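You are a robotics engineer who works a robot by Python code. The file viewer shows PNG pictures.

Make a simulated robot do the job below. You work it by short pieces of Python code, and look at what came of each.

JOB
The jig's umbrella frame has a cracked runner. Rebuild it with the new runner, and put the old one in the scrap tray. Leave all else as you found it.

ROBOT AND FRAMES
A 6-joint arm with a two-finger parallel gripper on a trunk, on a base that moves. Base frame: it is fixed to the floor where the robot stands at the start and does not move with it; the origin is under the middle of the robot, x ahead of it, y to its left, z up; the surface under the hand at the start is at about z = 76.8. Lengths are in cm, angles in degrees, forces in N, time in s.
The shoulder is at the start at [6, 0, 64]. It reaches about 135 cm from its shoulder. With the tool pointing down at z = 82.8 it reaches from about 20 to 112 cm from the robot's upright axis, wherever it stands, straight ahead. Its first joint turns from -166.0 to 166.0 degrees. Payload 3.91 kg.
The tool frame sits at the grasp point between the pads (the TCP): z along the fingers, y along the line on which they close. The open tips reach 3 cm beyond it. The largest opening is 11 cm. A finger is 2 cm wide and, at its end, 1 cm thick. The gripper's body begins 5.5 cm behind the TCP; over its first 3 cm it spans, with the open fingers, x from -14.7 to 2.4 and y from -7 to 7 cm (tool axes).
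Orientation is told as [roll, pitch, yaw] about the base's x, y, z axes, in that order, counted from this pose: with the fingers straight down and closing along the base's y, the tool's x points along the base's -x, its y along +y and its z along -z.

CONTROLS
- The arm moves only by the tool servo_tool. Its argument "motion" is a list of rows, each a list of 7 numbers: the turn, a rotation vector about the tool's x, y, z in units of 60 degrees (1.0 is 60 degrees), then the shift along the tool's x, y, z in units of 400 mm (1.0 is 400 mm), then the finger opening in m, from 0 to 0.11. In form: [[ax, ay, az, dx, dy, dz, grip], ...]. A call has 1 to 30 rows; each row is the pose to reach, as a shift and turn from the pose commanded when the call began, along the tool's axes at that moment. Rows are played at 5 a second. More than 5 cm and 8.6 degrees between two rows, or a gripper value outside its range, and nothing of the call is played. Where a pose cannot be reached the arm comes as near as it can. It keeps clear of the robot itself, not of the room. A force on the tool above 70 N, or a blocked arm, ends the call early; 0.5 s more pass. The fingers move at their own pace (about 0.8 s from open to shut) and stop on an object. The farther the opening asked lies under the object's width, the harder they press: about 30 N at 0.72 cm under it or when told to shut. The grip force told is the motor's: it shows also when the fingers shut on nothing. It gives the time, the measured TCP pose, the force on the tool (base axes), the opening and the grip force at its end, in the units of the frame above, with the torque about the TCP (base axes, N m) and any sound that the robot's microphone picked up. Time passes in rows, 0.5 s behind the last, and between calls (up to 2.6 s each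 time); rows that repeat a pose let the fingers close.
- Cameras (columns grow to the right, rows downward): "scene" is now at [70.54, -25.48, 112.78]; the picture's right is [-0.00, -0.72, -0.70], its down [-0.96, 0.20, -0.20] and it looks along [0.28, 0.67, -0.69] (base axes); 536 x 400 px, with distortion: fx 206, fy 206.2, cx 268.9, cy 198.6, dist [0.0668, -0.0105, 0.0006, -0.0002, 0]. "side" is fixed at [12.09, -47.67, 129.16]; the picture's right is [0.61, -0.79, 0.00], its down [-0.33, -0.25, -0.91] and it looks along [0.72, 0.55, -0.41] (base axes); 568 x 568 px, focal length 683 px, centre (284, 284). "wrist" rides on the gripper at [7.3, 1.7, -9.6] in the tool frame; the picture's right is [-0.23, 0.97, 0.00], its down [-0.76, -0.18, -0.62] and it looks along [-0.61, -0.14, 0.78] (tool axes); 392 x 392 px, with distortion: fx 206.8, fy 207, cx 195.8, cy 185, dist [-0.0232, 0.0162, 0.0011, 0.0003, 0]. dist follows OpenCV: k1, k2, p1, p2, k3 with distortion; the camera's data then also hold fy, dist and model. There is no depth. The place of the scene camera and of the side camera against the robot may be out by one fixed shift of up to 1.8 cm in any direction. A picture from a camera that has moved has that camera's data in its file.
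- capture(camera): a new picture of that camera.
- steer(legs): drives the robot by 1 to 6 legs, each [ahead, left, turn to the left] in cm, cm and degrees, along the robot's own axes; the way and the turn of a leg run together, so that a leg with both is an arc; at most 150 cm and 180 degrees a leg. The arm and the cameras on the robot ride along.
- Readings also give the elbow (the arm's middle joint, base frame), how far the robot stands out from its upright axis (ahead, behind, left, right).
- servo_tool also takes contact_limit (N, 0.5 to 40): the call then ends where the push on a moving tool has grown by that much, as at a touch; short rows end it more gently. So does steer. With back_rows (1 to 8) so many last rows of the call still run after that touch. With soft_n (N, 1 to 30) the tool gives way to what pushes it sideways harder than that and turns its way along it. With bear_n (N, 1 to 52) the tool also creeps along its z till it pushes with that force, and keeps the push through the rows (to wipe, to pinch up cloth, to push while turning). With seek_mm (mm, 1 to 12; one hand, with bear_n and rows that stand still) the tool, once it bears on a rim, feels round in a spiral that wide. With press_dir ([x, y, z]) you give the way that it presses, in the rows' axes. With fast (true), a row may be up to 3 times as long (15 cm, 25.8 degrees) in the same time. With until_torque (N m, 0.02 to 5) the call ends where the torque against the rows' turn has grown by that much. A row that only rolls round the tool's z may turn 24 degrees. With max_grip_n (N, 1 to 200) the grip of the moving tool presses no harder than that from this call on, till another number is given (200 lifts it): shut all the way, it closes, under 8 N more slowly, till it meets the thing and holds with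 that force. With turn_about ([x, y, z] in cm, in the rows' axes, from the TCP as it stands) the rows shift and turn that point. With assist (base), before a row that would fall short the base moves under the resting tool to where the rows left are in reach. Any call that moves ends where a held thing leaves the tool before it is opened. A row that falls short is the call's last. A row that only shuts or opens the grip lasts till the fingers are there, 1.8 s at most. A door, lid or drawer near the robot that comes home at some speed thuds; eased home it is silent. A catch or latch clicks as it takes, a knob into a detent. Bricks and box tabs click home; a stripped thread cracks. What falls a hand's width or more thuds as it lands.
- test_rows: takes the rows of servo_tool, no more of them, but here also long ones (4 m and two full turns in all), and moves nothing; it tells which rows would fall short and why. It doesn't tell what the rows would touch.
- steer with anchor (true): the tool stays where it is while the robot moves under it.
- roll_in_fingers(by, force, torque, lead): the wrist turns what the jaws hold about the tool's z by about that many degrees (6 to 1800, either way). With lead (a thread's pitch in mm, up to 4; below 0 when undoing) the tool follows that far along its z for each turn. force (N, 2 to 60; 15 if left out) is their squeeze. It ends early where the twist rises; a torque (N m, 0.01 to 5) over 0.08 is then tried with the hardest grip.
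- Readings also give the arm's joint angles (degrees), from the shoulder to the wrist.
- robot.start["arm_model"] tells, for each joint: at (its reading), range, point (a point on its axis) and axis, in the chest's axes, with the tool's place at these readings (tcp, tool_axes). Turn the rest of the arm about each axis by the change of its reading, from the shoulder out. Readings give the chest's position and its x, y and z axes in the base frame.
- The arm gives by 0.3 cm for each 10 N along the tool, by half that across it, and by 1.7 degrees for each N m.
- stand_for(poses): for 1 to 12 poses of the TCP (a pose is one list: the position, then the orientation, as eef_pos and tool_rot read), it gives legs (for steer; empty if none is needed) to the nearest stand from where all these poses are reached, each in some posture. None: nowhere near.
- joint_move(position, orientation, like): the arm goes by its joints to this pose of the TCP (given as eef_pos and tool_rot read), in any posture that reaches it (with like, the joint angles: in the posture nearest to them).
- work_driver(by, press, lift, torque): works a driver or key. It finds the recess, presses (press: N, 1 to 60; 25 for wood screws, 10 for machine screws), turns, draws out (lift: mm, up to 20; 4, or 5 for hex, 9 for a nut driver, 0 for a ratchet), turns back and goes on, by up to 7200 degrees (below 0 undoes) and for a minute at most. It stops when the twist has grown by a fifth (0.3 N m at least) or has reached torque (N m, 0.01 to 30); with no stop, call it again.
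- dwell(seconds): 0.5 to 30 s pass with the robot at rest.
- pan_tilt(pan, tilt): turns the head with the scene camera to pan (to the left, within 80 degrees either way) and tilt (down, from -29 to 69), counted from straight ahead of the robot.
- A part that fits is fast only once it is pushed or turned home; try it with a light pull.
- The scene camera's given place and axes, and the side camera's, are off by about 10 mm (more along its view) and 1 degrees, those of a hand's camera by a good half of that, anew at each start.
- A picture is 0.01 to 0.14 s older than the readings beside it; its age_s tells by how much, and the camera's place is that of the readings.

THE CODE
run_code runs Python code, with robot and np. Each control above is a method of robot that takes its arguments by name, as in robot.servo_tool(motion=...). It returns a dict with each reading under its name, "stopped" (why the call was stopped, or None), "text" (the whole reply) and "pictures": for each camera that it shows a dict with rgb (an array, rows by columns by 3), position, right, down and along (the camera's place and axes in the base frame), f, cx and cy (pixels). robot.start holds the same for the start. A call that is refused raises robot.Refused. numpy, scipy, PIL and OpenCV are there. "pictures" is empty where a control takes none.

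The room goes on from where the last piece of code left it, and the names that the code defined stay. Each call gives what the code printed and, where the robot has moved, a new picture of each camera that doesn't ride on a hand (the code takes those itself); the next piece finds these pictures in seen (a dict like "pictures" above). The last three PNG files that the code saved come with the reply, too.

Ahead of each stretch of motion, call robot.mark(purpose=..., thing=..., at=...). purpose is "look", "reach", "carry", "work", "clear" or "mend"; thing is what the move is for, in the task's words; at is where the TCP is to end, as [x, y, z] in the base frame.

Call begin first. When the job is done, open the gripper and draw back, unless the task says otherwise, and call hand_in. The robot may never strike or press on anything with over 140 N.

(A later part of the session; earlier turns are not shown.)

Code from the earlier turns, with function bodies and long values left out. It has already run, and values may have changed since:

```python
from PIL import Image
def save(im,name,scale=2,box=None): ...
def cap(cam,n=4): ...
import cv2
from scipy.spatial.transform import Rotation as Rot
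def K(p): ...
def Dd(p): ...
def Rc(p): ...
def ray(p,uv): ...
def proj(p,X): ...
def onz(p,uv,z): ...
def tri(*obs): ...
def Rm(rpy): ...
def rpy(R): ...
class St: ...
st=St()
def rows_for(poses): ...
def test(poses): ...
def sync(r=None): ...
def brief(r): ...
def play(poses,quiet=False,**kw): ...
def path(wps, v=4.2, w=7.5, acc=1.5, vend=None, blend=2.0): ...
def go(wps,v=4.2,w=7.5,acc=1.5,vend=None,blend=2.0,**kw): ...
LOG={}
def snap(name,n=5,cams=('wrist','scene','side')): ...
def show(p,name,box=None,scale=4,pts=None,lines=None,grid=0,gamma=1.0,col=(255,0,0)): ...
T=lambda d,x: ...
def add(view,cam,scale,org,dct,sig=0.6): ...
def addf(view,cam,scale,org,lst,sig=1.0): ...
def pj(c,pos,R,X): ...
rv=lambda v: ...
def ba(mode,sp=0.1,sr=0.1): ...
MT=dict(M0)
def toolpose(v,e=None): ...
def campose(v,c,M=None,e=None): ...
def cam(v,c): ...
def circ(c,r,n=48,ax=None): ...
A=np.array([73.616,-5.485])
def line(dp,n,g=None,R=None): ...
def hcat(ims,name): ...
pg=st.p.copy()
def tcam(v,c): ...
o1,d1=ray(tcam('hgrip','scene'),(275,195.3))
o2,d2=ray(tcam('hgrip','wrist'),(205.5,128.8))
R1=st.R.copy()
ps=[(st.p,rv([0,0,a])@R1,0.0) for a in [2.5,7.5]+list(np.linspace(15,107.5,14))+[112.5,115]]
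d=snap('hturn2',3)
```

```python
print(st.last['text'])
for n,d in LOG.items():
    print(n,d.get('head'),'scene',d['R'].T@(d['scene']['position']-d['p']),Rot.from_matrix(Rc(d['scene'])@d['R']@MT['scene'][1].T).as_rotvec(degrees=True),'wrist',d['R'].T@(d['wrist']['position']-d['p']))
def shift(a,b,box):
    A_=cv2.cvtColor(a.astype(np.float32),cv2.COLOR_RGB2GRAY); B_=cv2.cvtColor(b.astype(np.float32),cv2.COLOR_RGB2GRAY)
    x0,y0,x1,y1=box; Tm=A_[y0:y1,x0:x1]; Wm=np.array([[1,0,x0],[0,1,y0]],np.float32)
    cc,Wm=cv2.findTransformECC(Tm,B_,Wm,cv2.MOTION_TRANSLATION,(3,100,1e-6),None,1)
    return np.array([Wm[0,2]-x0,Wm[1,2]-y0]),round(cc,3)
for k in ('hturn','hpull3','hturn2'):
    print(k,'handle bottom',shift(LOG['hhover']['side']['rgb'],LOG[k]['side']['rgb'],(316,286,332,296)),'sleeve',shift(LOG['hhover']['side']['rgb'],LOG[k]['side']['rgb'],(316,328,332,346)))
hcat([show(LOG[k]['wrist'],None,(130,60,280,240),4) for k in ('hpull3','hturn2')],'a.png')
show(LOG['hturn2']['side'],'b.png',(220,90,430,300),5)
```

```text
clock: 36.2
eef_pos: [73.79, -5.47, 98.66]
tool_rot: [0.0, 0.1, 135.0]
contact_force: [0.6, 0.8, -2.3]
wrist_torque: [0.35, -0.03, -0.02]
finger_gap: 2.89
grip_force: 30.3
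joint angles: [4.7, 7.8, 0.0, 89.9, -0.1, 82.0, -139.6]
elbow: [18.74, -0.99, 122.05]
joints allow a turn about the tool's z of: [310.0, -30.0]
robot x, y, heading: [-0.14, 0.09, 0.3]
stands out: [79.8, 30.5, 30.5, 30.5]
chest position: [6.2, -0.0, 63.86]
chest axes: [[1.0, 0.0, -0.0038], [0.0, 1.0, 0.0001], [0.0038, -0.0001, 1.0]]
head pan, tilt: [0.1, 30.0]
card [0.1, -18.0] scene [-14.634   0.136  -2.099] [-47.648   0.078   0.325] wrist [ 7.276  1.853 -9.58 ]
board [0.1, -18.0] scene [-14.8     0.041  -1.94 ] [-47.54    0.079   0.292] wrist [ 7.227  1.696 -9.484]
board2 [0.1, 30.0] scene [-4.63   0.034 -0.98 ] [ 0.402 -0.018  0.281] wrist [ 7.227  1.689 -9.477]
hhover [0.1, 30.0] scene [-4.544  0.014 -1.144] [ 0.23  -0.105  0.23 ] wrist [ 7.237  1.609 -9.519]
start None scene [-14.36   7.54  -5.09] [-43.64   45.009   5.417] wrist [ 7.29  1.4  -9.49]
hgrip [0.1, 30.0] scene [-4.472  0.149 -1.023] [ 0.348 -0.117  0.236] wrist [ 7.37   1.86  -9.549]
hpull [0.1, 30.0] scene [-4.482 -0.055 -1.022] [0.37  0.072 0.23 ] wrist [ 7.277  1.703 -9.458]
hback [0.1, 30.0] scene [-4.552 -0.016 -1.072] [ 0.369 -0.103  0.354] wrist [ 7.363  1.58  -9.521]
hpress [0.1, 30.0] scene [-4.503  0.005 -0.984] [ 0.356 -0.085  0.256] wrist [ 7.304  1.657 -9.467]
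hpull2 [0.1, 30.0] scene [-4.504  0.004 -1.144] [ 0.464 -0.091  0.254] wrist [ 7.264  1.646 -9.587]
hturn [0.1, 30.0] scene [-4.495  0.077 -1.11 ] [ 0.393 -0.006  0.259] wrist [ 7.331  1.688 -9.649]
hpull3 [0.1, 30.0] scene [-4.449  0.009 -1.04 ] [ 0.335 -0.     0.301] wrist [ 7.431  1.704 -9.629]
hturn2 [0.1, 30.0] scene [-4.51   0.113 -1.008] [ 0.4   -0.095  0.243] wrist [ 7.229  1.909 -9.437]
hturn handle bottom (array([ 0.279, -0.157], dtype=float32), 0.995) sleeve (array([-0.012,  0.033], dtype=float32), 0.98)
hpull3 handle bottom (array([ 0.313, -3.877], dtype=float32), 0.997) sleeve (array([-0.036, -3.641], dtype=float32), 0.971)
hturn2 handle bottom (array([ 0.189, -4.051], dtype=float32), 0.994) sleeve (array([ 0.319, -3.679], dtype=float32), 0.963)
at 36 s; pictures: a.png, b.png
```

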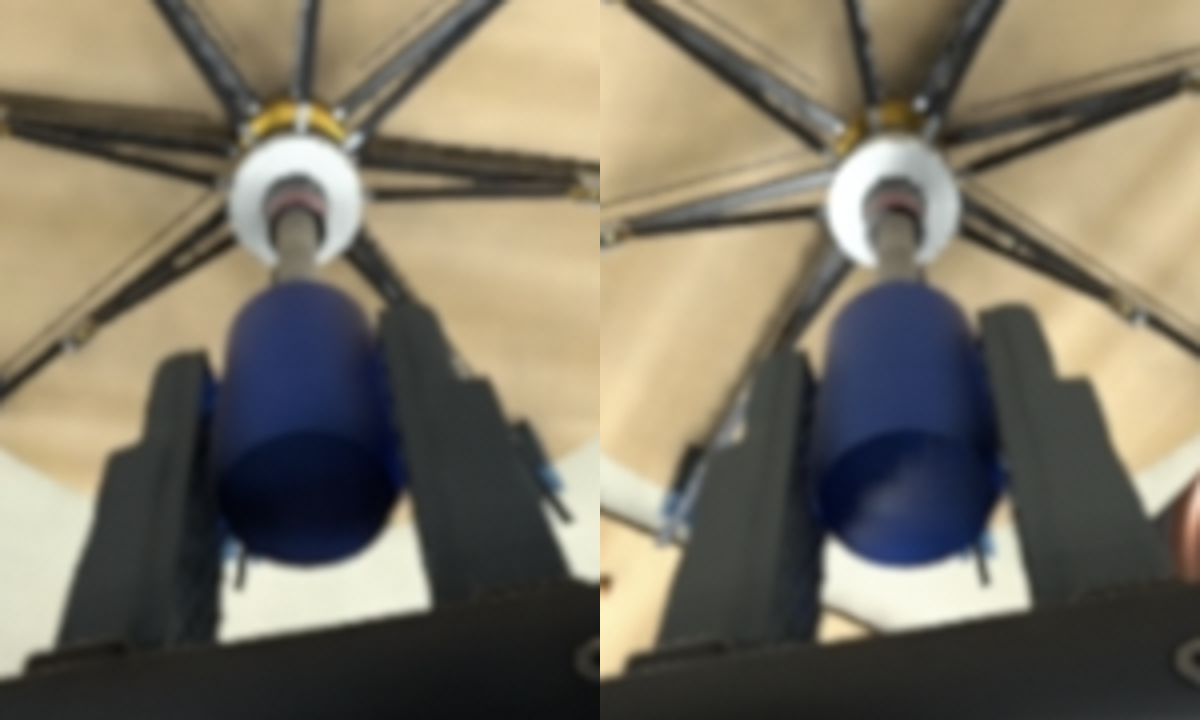

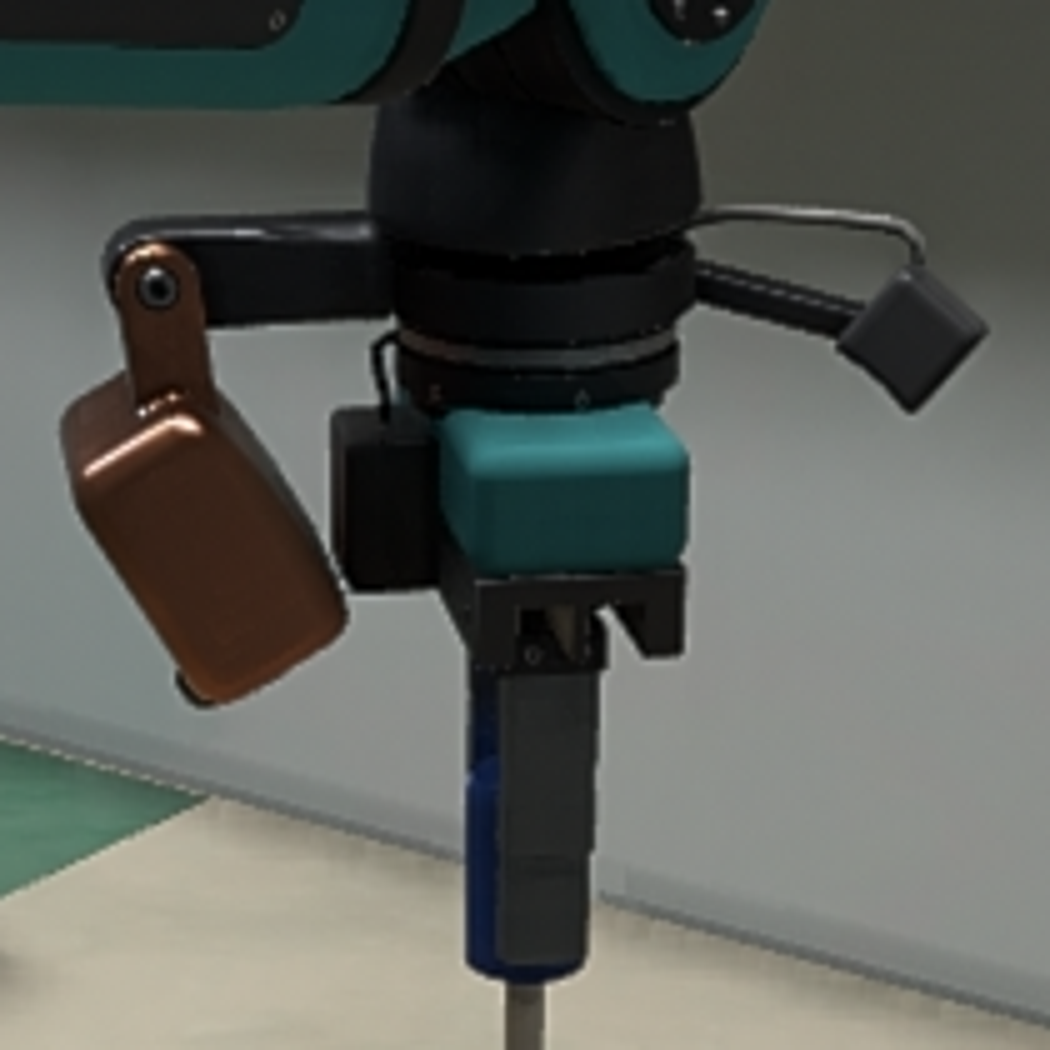

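```python
from scipy.ndimage import map_coordinates, gaussian_filter, gaussian_filter1d
def edge_v(img,x0,x1,y0,y1,f):
    pr=f(img[y0:y1,x0:x1]).mean(1); g=np.abs(np.diff(pr)); i=g.argmax(); s=slice(max(0,i-2),i+3)
    return y0+0.5+(g[s]*np.arange(len(g))[s]).sum()/g[s].sum()
for k in ('hgrip','hpull','hback','hpress','hpull2','hturn','hpull3','hturn2'):
    im=LOG[k]['scene']['rgb']; sd=LOG[k]['side']['rgb']
    o=9 if k=='hturn2' else 0
    hb=edge_v(sd,321,328,270,297,lambda a:a[...,2]/(a.sum(-1)+1))
    rb=edge_v(sd,320,328,318,338,lambda a:a[...,1])
    print(k,'handle edge',round(edge_v(im,268,280,188+o,204+o,lambda a:a[...,0]),3),'finger',round(edge_v(im,200,218,222+o,236+o,lambda a:a[...,0]),3),'| side',round(hb,2),round(rb,2),round(rb-hb,2))
```

```text
hgrip handle edge 194.82 finger 227.524 | side 289.93 334.73 44.79
hpull handle edge 194.843 finger 227.455 | side 280.99 326.07 45.09
hback handle edge 194.838 finger 227.536 | side 289.34 334.1 44.75
hpress handle edge 194.762 finger 227.455 | side 290.26 334.74 44.48
hpull2 handle edge 194.842 finger 227.489 | side 287.39 332.4 45.01
hturn handle edge 196.172 finger 228.74 | side 289.92 334.54 44.62
hpull3 handle edge 196.171 finger 228.663 | side 286.19 330.91 44.72
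hturn2 handle edge 204.217 finger 237.184 | side 285.38 331.11 45.73
at 36 s; pictures: none, as the robot has not moved
```

```python
LOG['hturn2']['side']=cap('side',20)
hcat([show(LOG[k]['side'],None,(308,275,342,362),11,grid=5) for k in ('hhover','hpull2','hpull3','hturn2')],'a.png')
for k in ('hhover','hgrip','hpull','hback','hpress','hpull2','hturn','hpull3','hturn2'):
    sd=LOG[k]['side']['rgb']
    red=np.clip(sd[318:350,319:328,0]-sd[318:350,319:328,1]-12,0,None).mean(1); yr=318+(red**2*np.arange(32)).sum()/(red**2).sum()
    out=[]
    for xs in (slice(315,319),slice(331,335)):
        pr=sd[272:298,xs,1].mean(1); bg=pr[-4:].mean(); fg=np.median(pr[:3]); fr=np.clip((bg-pr)/(bg-fg),-0.2,1.1); i=np.argmax(fr<0.5); out.append(272+i-3+fr[i-3:i+3].sum())
    print(k,round(yr,2),np.round(out,2),round(yr-np.mean(out),2))
```

```text
hhover 338.01 [289.29 289.39] 48.67
hgrip 338.08 [288.99 289.93] 48.62
hpull 329.46 [280.19 280.64] 49.05
hback 337.34 [288.35 289.13] 48.61
hpress 338.14 [289.35 289.7 ] 48.61
hpull2 335.5 [286.67 286.93] 48.7
hturn 338.04 [288.78 289.13] 49.09
hpull3 334.36 [285.06 285.55] 49.06
hturn2 334.32 [284.99 285.65] 49.0
at 36 s; pictures: a.png
```

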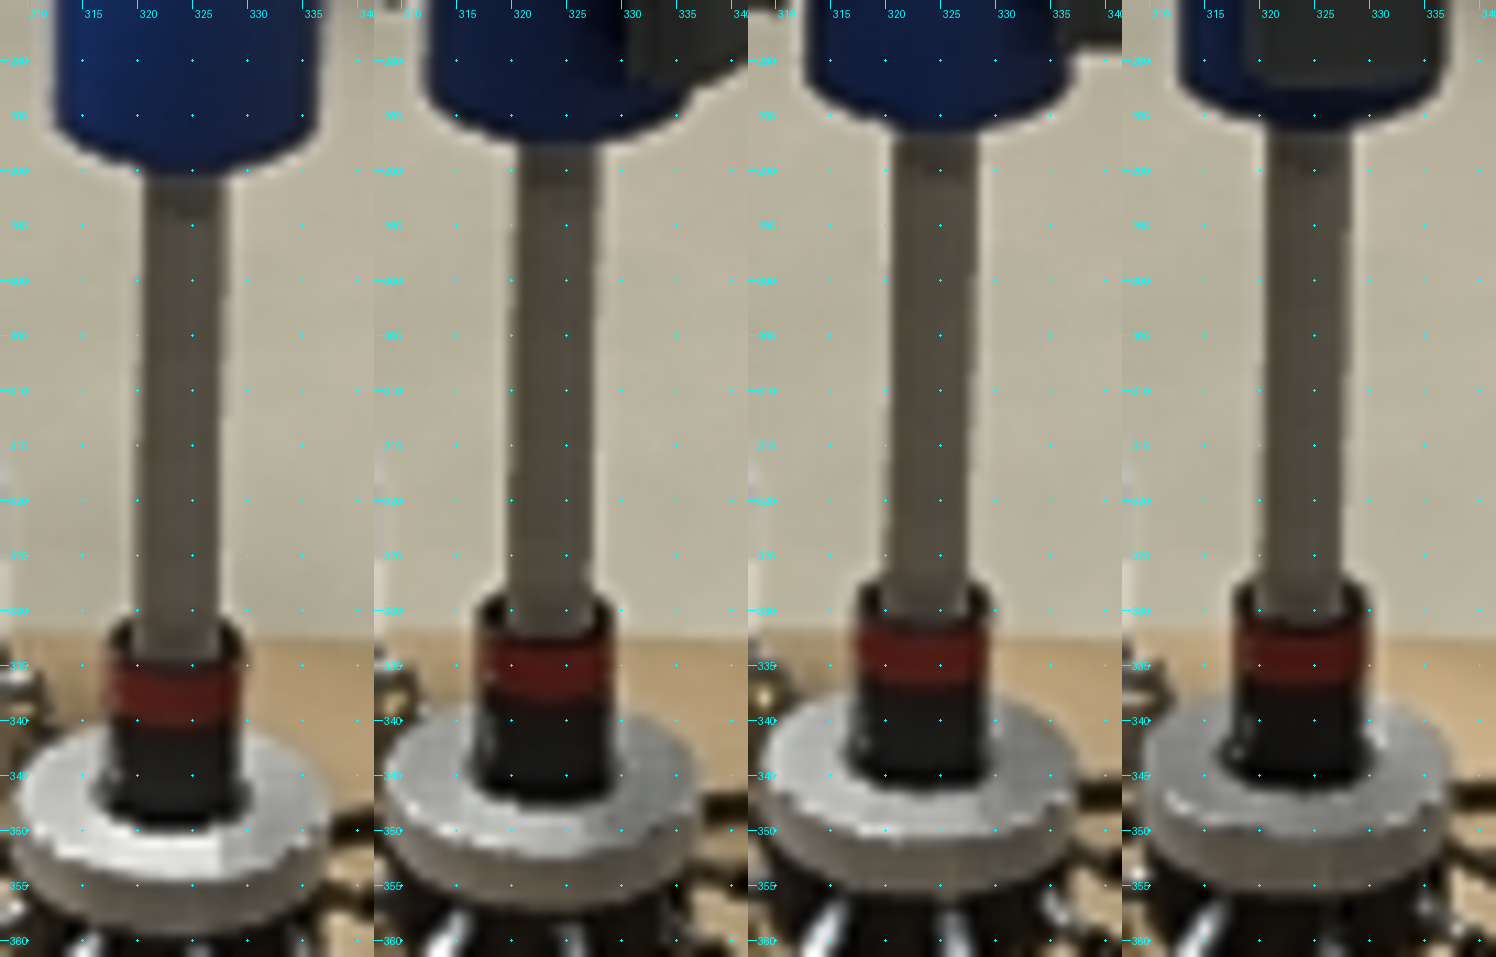

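```python
robot.mark(purpose='mend',thing='umbrella frame (turn the handle back, press the frame home in the jig)',at=[*A,97.9])
R1=st.R.copy(); p1=st.p.copy()
an=[2.5,7.5]+list(np.linspace(15,127.5,16))+[132.5,135]
ps=[(p1+np.array([0,0,-0.6])*a/135,rv([0,0,-a])@R1,0.0) for a in an]
r=play(ps,until_torque=0.3)
print(st.p,pg)
r=play(line((0,0,-1.05),7)+[(st.p+[0,0,-1.05],st.R,0.0)]*2)
d=snap('hpress2',6)
hcat([show(LOG[k]['side'],None,(295,275,355,415),6) for k in ('hhover','hpress','hpress2')],'a.png')
```

```text
t 40.7 pos [73.67, -5.56, 98.01] rot [-0.1, -0.3, 0.5] F [-0.9, 0.5, 0.8] T [0.07, 0.19, 0.13] gap 2.89 gf 30.8 stop None
   | joints allow a turn about the tool's z of: [170.0, -160.0]
[73.616 -5.485 97.9  ] [73.616 -5.485 98.   ]
t 42.6 pos [73.62, -5.55, 98.0] rot [-0.1, -0.6, 0.3] F [0.1, 1.2, 24.9] T [0.05, 0.19, 0.04] gap 2.89 gf 29.7 stop None
   | mean force: [0.07, 0.71, 23.84]
   | joints allow a turn about the tool's z of: [170.0, -160.0]
at 43 s; pictures: scene, side, a.png
```

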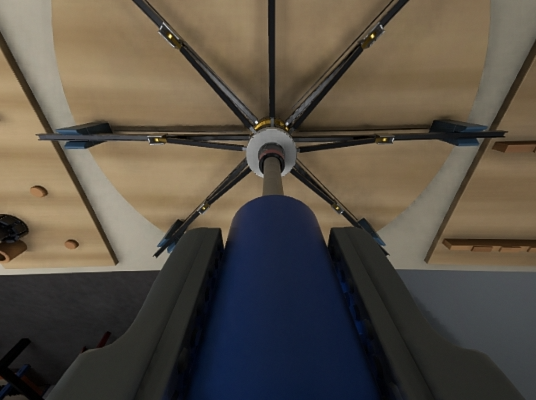

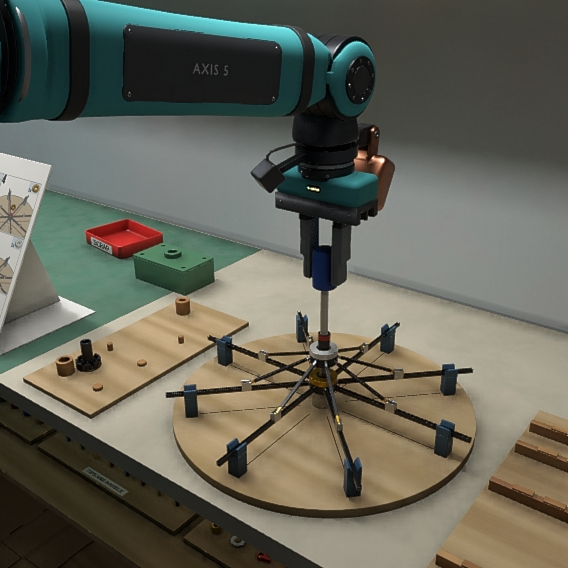

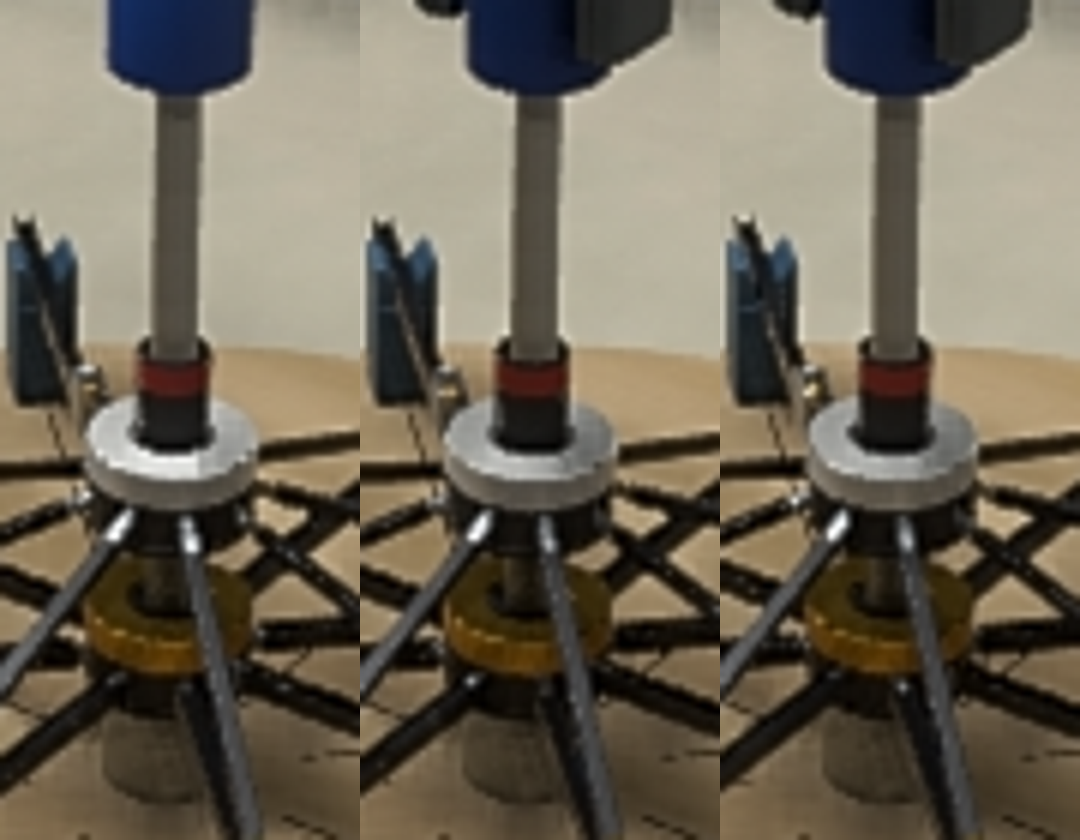

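```python
robot.mark(purpose='work',thing='umbrella frame (light pull to test its seat)',at=[*A,98.3])
r=play(line((0,0,1.1),4))
r=play(line((0,0,0.45),6),contact_limit=6)
r=robot.dwell(seconds=0.5); brief(r); st.last=r
d=snap('hpull4',6)
hcat([show(LOG[k]['side'],None,(295,275,355,415),6) for k in ('hhover','hpress2','hpull4')],'a.png')
```

```text
t 43.8 pos [73.68, -5.47, 98.02] rot [-0.2, -0.4, 0.3] F [-0.2, 0.5, -0.7] T [-0.09, 0.1, 0.07] gap 2.89 gf 30.1 stop None
   | joints allow a turn about the tool's z of: [170.0, -160.0]
t 45.1 pos [73.57, -5.62, 98.29] rot [-0.1, -0.5, 0.3] F [-0.1, -0.3, -1.9] T [0.03, 0.04, 0.08] gap 2.89 gf 30.3 stop None
   | joints allow a turn about the tool's z of: [170.0, -160.0]
t 45.6 pos [73.57, -5.62, 98.31] rot [-0.1, -0.5, 0.3] F [0.1, -0.8, -1.8] T [0.06, 0.06, 0.04] gap 2.89 gf 29.9 stop None
   | mean force: [-0.47, 0.39, -2.25]
at 46 s; pictures: scene, side, a.png
```

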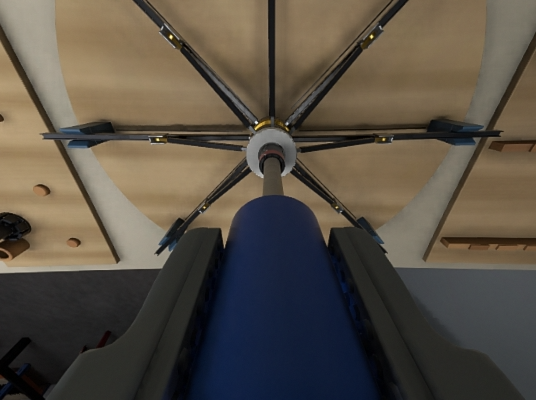

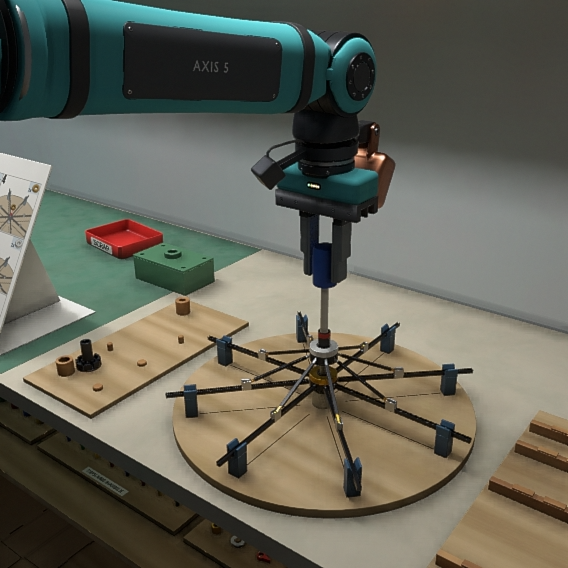

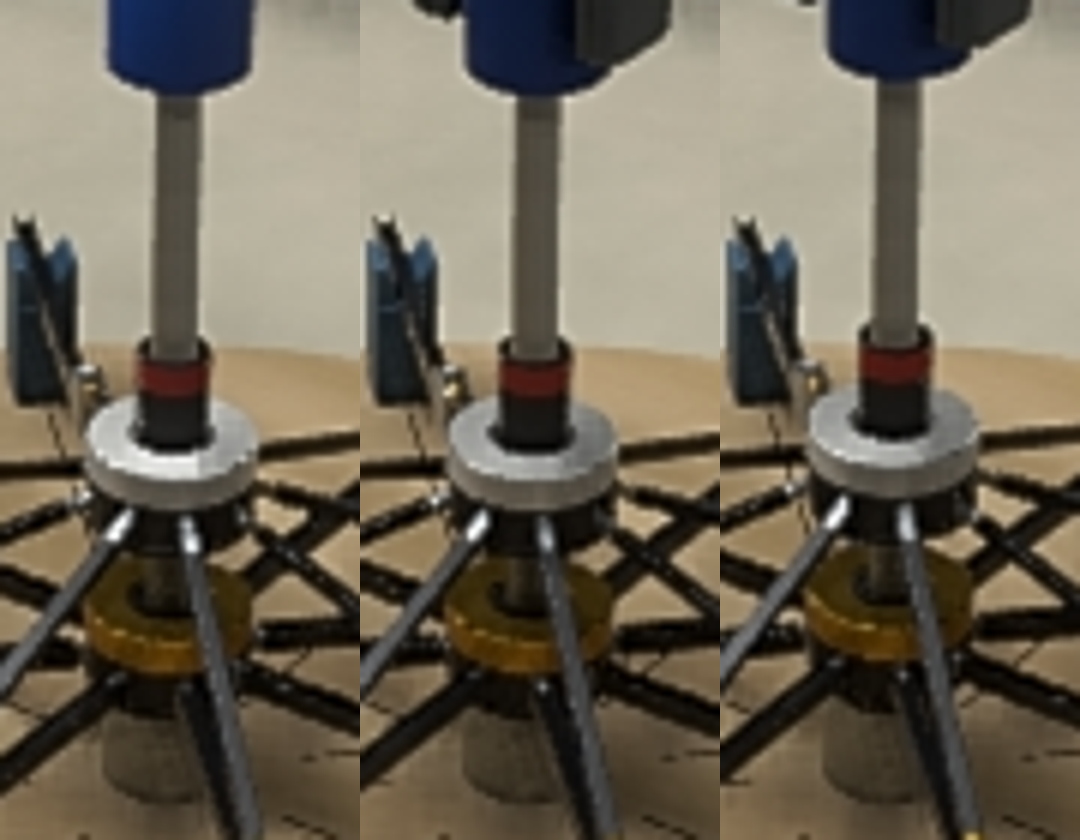

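```python
def cen(sd,box,f):
    x0,y0,x1,y1=box; w=np.clip(f(sd[y0:y1,x0:x1]),0,None); return y0+(w.sum(1)*np.arange(y1-y0)).sum()/w.sum(), x0+(w.sum(0)*np.arange(x1-x0)).sum()/w.sum()
for k in ('hhover','hgrip','hpull','hback','hpress','hpull2','hturn','hpull3','hturn2','hpress2','hpull4'):
    sd=LOG[k]['side']['rgb']
    b=cen(sd,(316,318,331,350),lambda a:np.clip(((a[...,0]-1.5*a[...,1])/(a[...,0]+10))*3,0,1))
    o=int(round(b[0]-338))
    y=cen(sd,(305,362+o,340,392+o),lambda a:np.clip(((a[...,1]-2.2*a[...,2])/(a[...,1]+10))*3,0,1))
    print(k,np.round(b,2),np.round(y,2),round(y[0]-b[0],2), np.round(shift(LOG['hpull3']['side']['rgb'],sd,(314,280,334,294))[0],2) if k not in('hpull',) else '')
hcat([show(LOG[k]['side'],None,(303,325,343,405),9,grid=5,gamma=0.6) for k in ('hhover','hpull3','hturn2','hpull4')],'a.png')
```

```text
hhover [338.01 323.46] [378.99 321.15] 40.99 [-0.28  3.84]
hgrip [337.99 323.76] [378.99 321.4 ] 40.99 [0.46 4.07]
hpull [329.39 323.45] [370.77 321.91] 41.38 
hback [337.31 323.48] [378.2  321.89] 40.9 [-0.02  3.29]
hpress [338.06 323.14] [379.02 321.54] 40.96 [-0.34  4.11]
hpull2 [335.44 323.44] [376.72 321.81] 41.27 [-0.41  1.37]
hturn [338.13 323.47] [379.17 321.5 ] 41.05 [-0.   3.7]
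hpull3 [334.42 323.38] [375.9  321.38] 41.48 [0. 0.]
hturn2 [334.35 323.98] [376.4  321.56] 42.06 [-0.14 -0.17]
hpress2 [338.07 323.62] [378.66 322.3 ] 40.6 [-0.45  4.24]
hpull4 [335.57 323.64] [377.07 322.62] 41.5 [-0.33  1.57]
at 46 s; pictures: a.png
```

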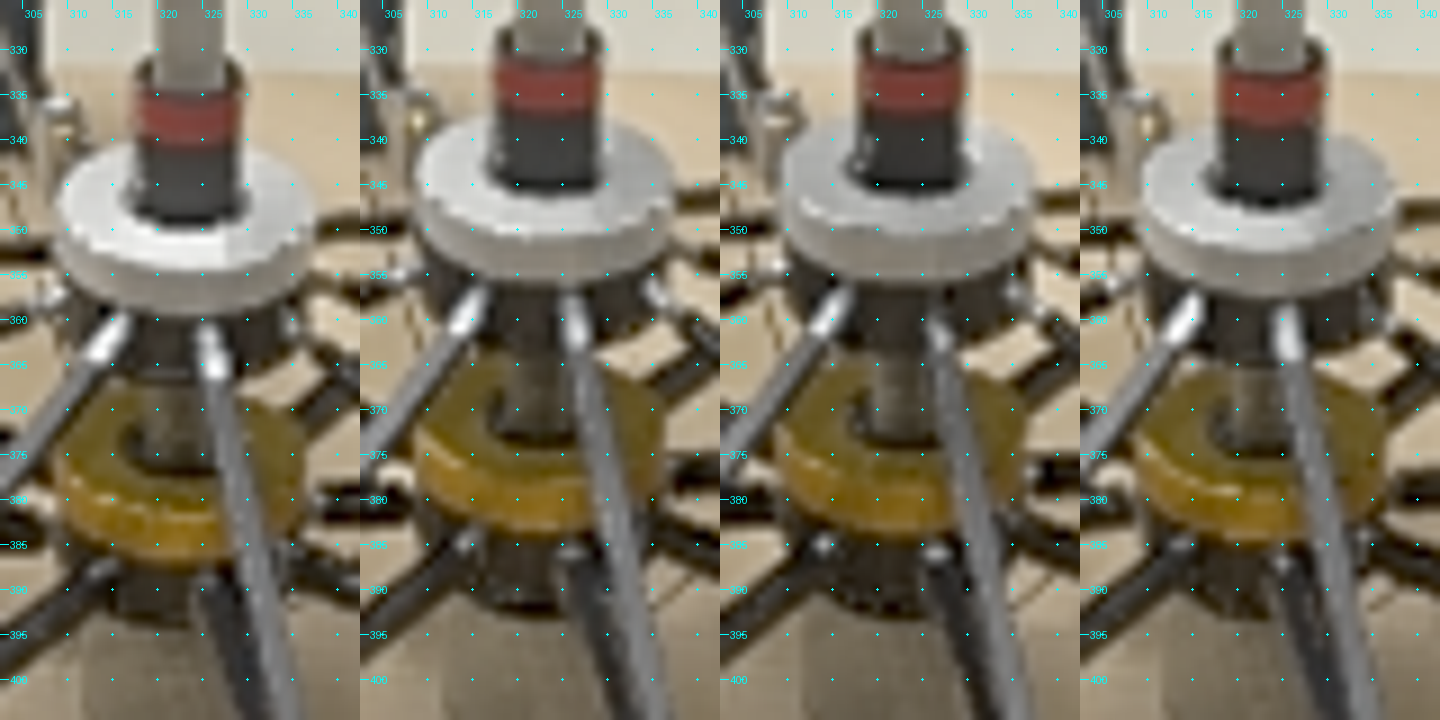

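```python
def spin(a,dz=0.0,step=20,g=None,g0=None):
    n=int(np.ceil(abs(a)/step))+2
    w=np.minimum(1,np.minimum(np.arange(n)+0.6,n-np.arange(n)-0.4)/1.6); u=np.cumsum(w)/w.sum()
    return [(st.p+np.array([0,0,dz])*t,rv([0,0,a*t])@st.R,st.g if g is None else g) for t in u]
robot.mark(purpose='work',thing='handle (unscrew it)',at=[*A,98.0])
r=play(spin(150,dz=-0.4),until_torque=0.35)
if not r['stopped']:
    d=snap('u150',8)
    r=play([(st.p,st.R,0.042)]+spin(-305,g=0.042)+[(st.p,rv([0,0,-305])@st.R,0.0)])
    d=snap('u150b',8)
    r=play(spin(305,dz=0.35),until_torque=0.35)
    d=snap('u455',8)
hcat([show(LOG[k]['side'],None,(303,275,343,405),8,grid=5,gamma=0.6) for k in ('hhover','u150','u150b','u455')],'a.png')
```

```text
t 48.3 pos [73.78, -5.55, 98.18] rot [-0.1, 0.1, 149.8] F [-0.4, 1.3, -2.3] T [0.12, 0.11, 0.01] gap 2.89 gf 29.6 stop None
   | joints allow a turn about the tool's z of: [320.0, -10.0]
t 53.2 pos [73.75, -5.58, 98.13] rot [0.4, 0.1, -154.8] F [0.1, 0.7, -0.4] T [-0.06, 0.08, 0.01] gap 2.92 gf 30.0 stop None
   | joints allow a turn about the tool's z of: [20.0, -320.0]
t 57.5 pos [73.67, -5.54, 98.19] rot [0.0, 0.1, 150.4] F [-0.6, 0.7, -2.5] T [0.08, 0.15, -0.01] gap 2.88 gf 30.1 stop None
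   | joints allow a turn about the tool's z of: [320.0, -10.0]
   | heard: pop
at 57 s; pictures: scene, side, a.png
```

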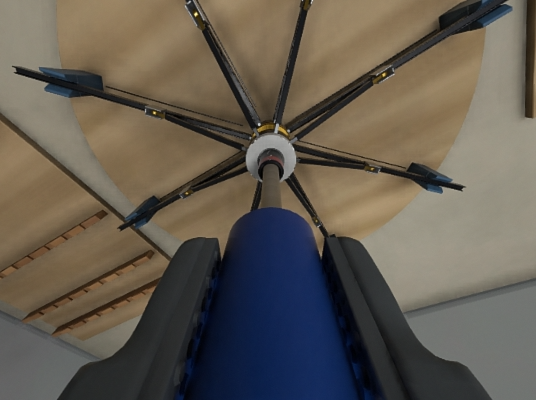

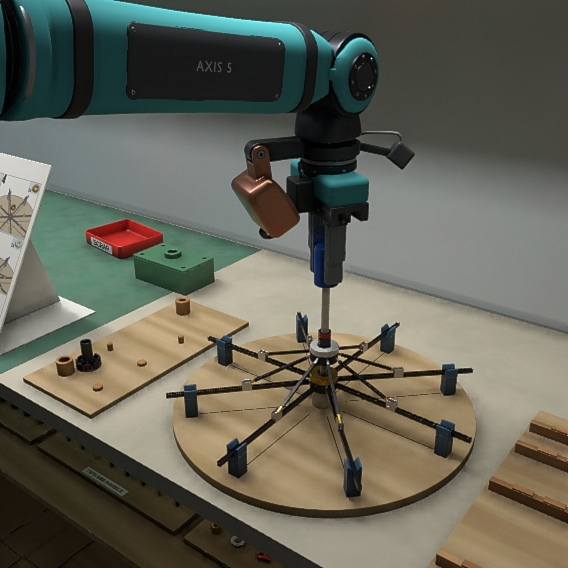

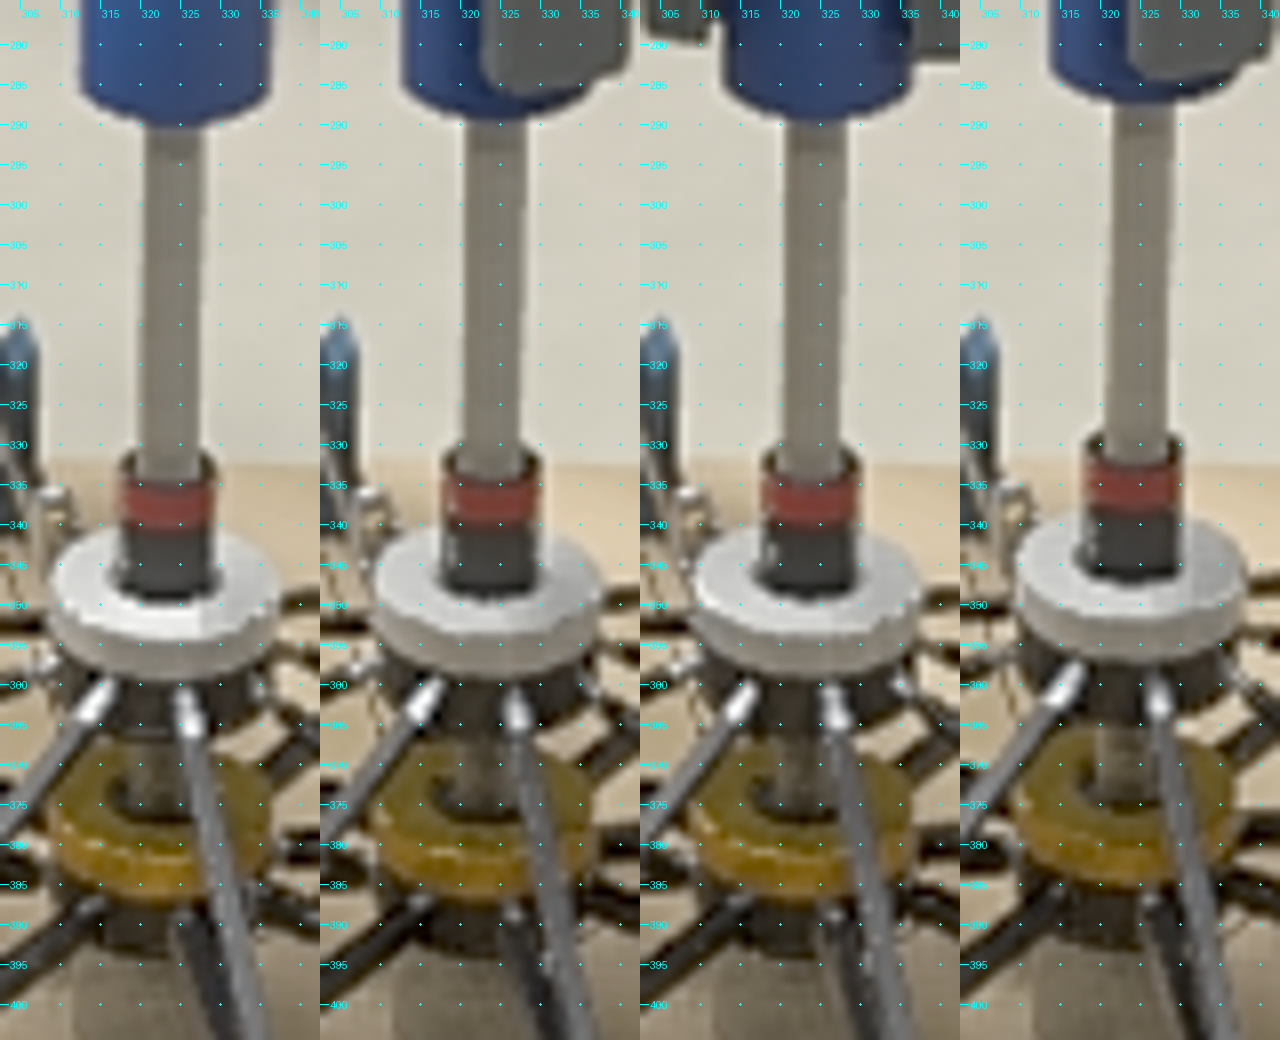

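```python
d=LOG['u455']
I1=show(LOG['u150']['side'],None,(230,320,420,440),6,gamma=0.8); I2=show(d['side'],None,(230,320,420,440),6,gamma=0.8)
def vcat(ims,name):
    W=max(i.width for i in ims); H=sum(i.height for i in ims); O=Image.new('RGB',(W,H)); y=0
    for i in ims: O.paste(i,(0,y)); y+=i.height
    if name: O.save(name)
    return O
vcat([I1,I2],'a.png')
vcat([show(LOG[k]['scene'],None,(130,0,420,240),3.6,gamma=0.7) for k in ('u150','u455')],'b.png')
hcat([show(LOG[k]['wrist'],None,(110,0,300,220),4) for k in ('u150','u455')],'c.png')
r=robot.dwell(seconds=1.0); brief(r); st.last=r
```

```text
t 58.5 pos [73.65, -5.5, 98.2] rot [0.0, 0.1, 150.1] F [0.2, -0.6, -2.3] T [0.07, 0.12, 0.0] gap 2.88 gf 30.0 stop None
   | mean force: [-0.77, 0.4, -2.31]
at 58 s; pictures: scene, side, a.png, b.png, c.png
```

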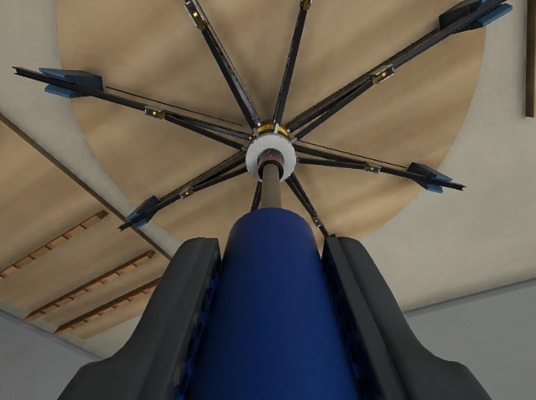

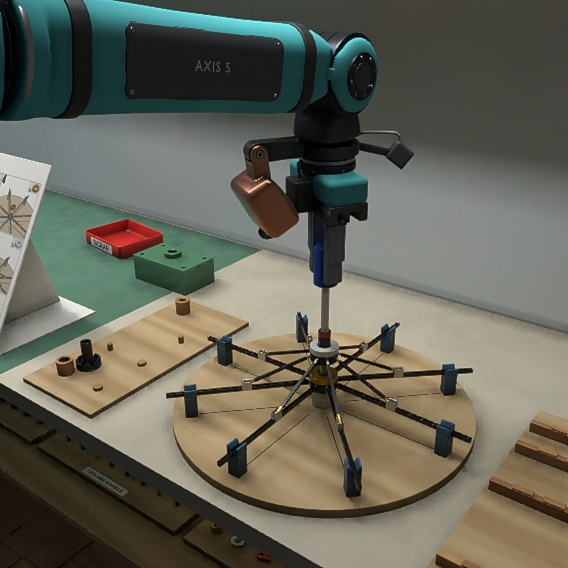

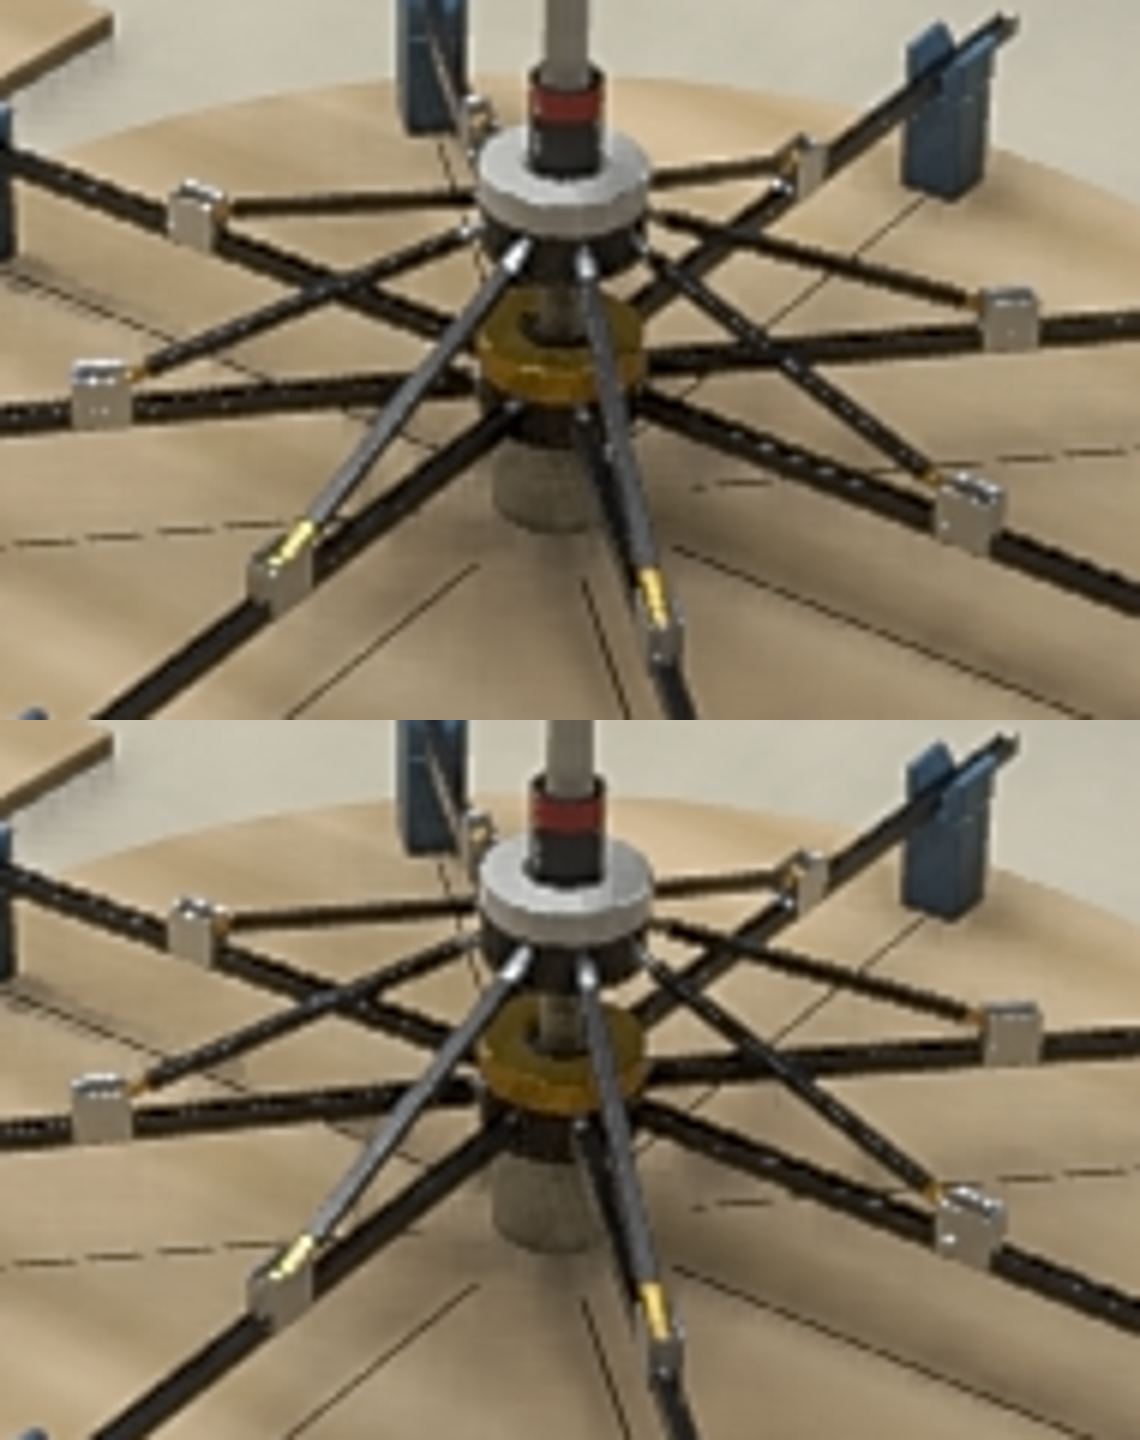

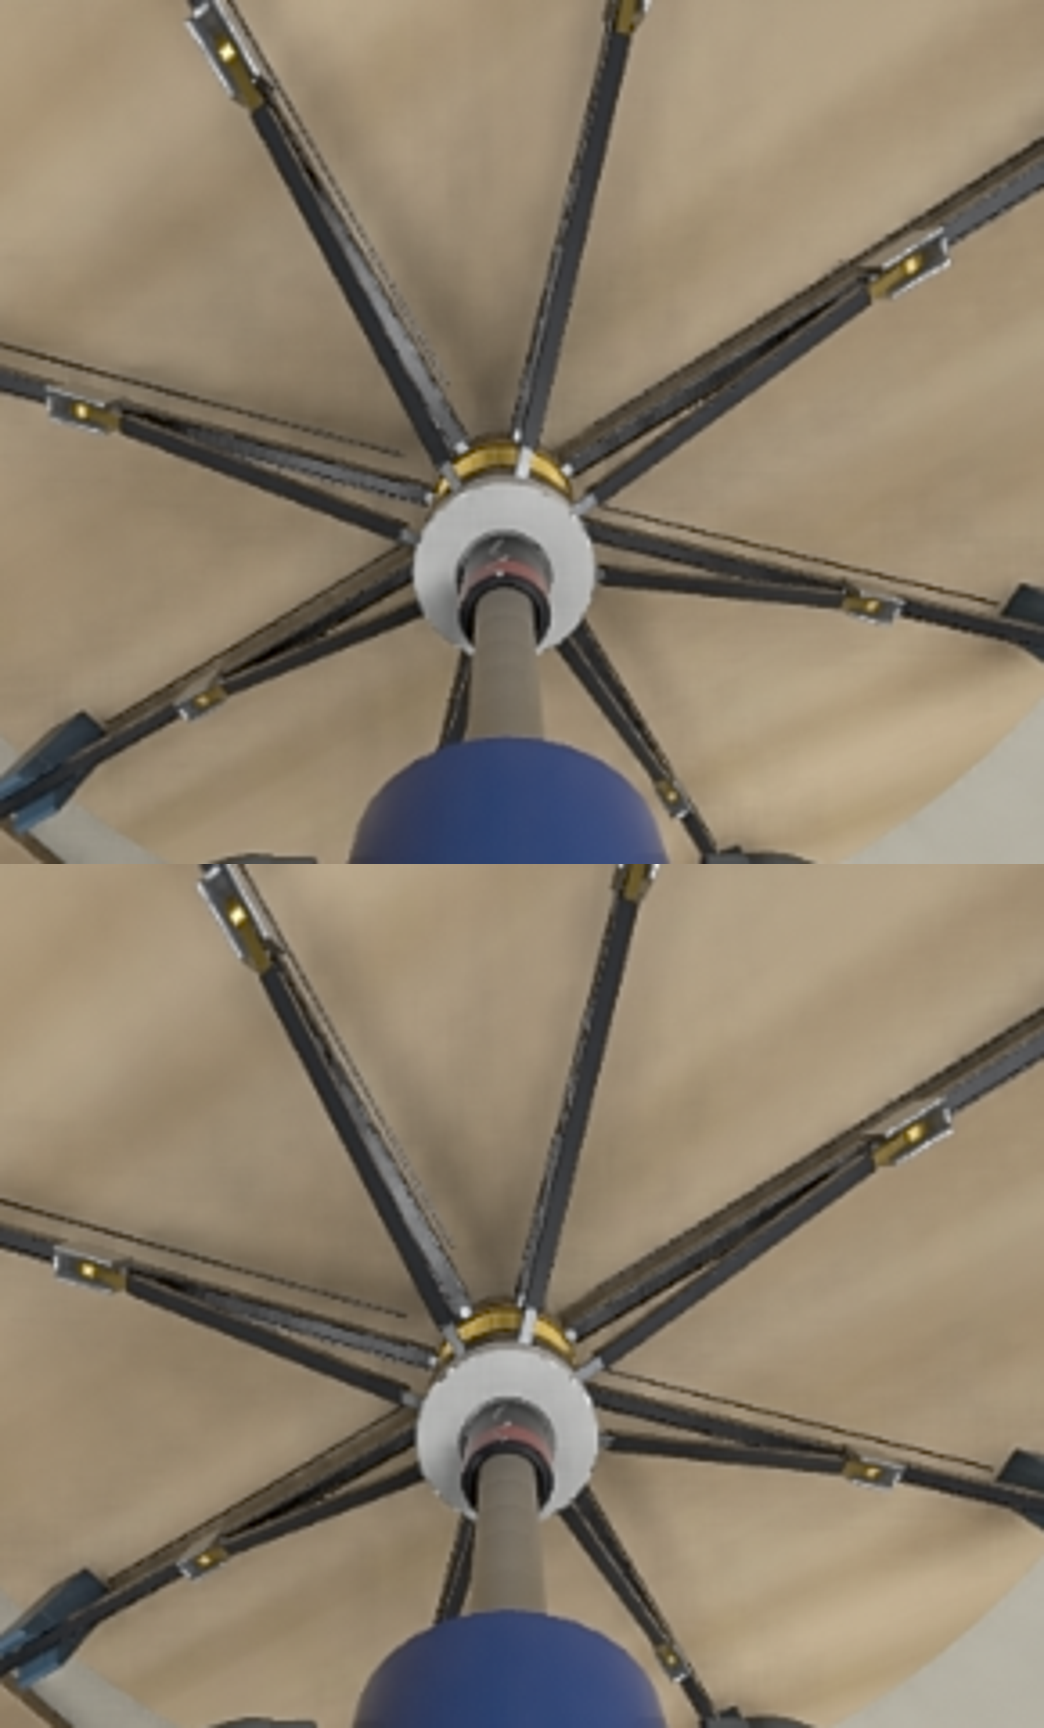

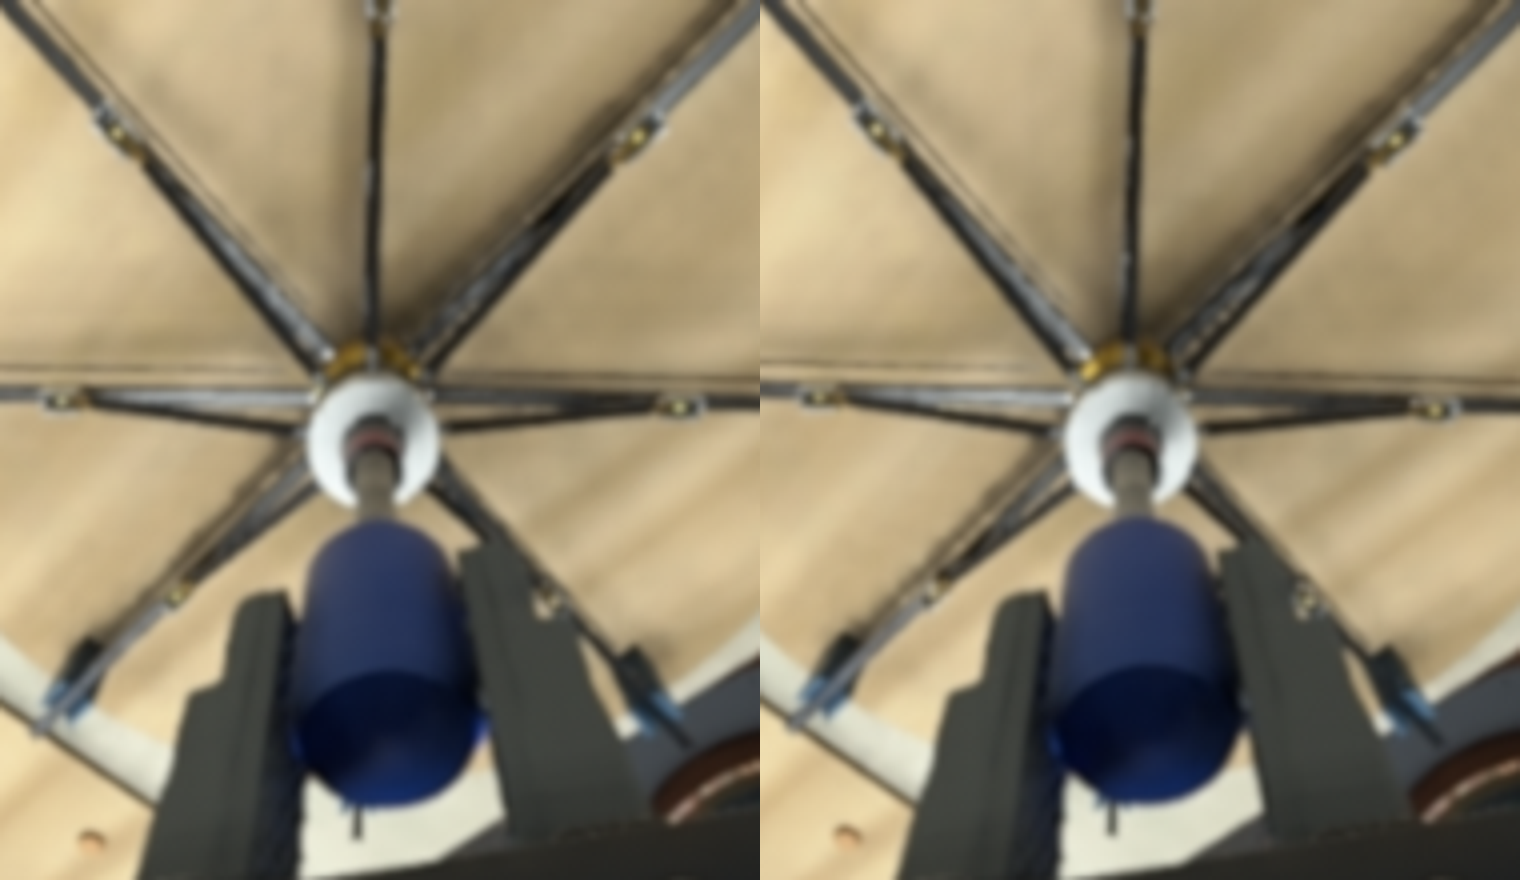

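```python
LOG['u455']['side']=cap('side',16); LOG['u455']['scene']=cap('scene',16)
a=LOG['u150']['side']['rgb']; b=LOG['u455']['side']['rgb']
for n,box in dict(handle=(311,280,324,294),shaft=(316,298,332,322),sleeve=(318,328,330,345),wring=(307,346,338,361),brass=(308,370,325,388),notch=(311,386,322,397)).items():
    try: print(n,shift(a,b,box))
    except Exception as e: print(n,'fail')
a=LOG['u150']['scene']['rgb']; b=LOG['u455']['scene']['rgb']
for n,box in dict(handle=(235,203,310,235),finger=(185,230,225,260),sleeve=(254,145,290,182),wring=(243,135,300,185),brass=(255,120,292,136),post=(400,155,455,198)).items():
    try: print(n,shift(a,b,box))
    except Exception as e: print(n,'fail')
hcat([show(LOG[k]['scene'],None,(235,110,310,220),10,gamma=0.7,grid=10) for k in ('u150','u455')],'a.png')
hcat([show(LOG[k]['side'],None,(303,355,343,410),12,grid=5,gamma=0.55) for k in ('u150','u455','hpull4')],'b.png')
```

```text
handle (array([ 0.489, -2.145], dtype=float32), 0.991)
shaft (array([0.382, 0.704], dtype=float32), 0.99)
sleeve (array([ 0.216, -1.895], dtype=float32), 0.975)
wring (array([ 0.023, -2.059], dtype=float32), 0.966)
brass (array([ 0.279, -1.947], dtype=float32), 0.885)
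notch (array([-0.036, -1.707], dtype=float32), 0.923)
handle (array([0.537, 2.326], dtype=float32), 0.955)
finger (array([0.202, 0.194], dtype=float32), 0.976)
sleeve (array([0.697, 0.578], dtype=float32), 0.987)
wring (array([0.754, 0.491], dtype=float32), 0.98)
brass (array([0.854, 0.179], dtype=float32), 0.949)
post (array([-1.624, -0.08 ], dtype=float32), 0.996)
at 58 s; pictures: a.png, b.png
```

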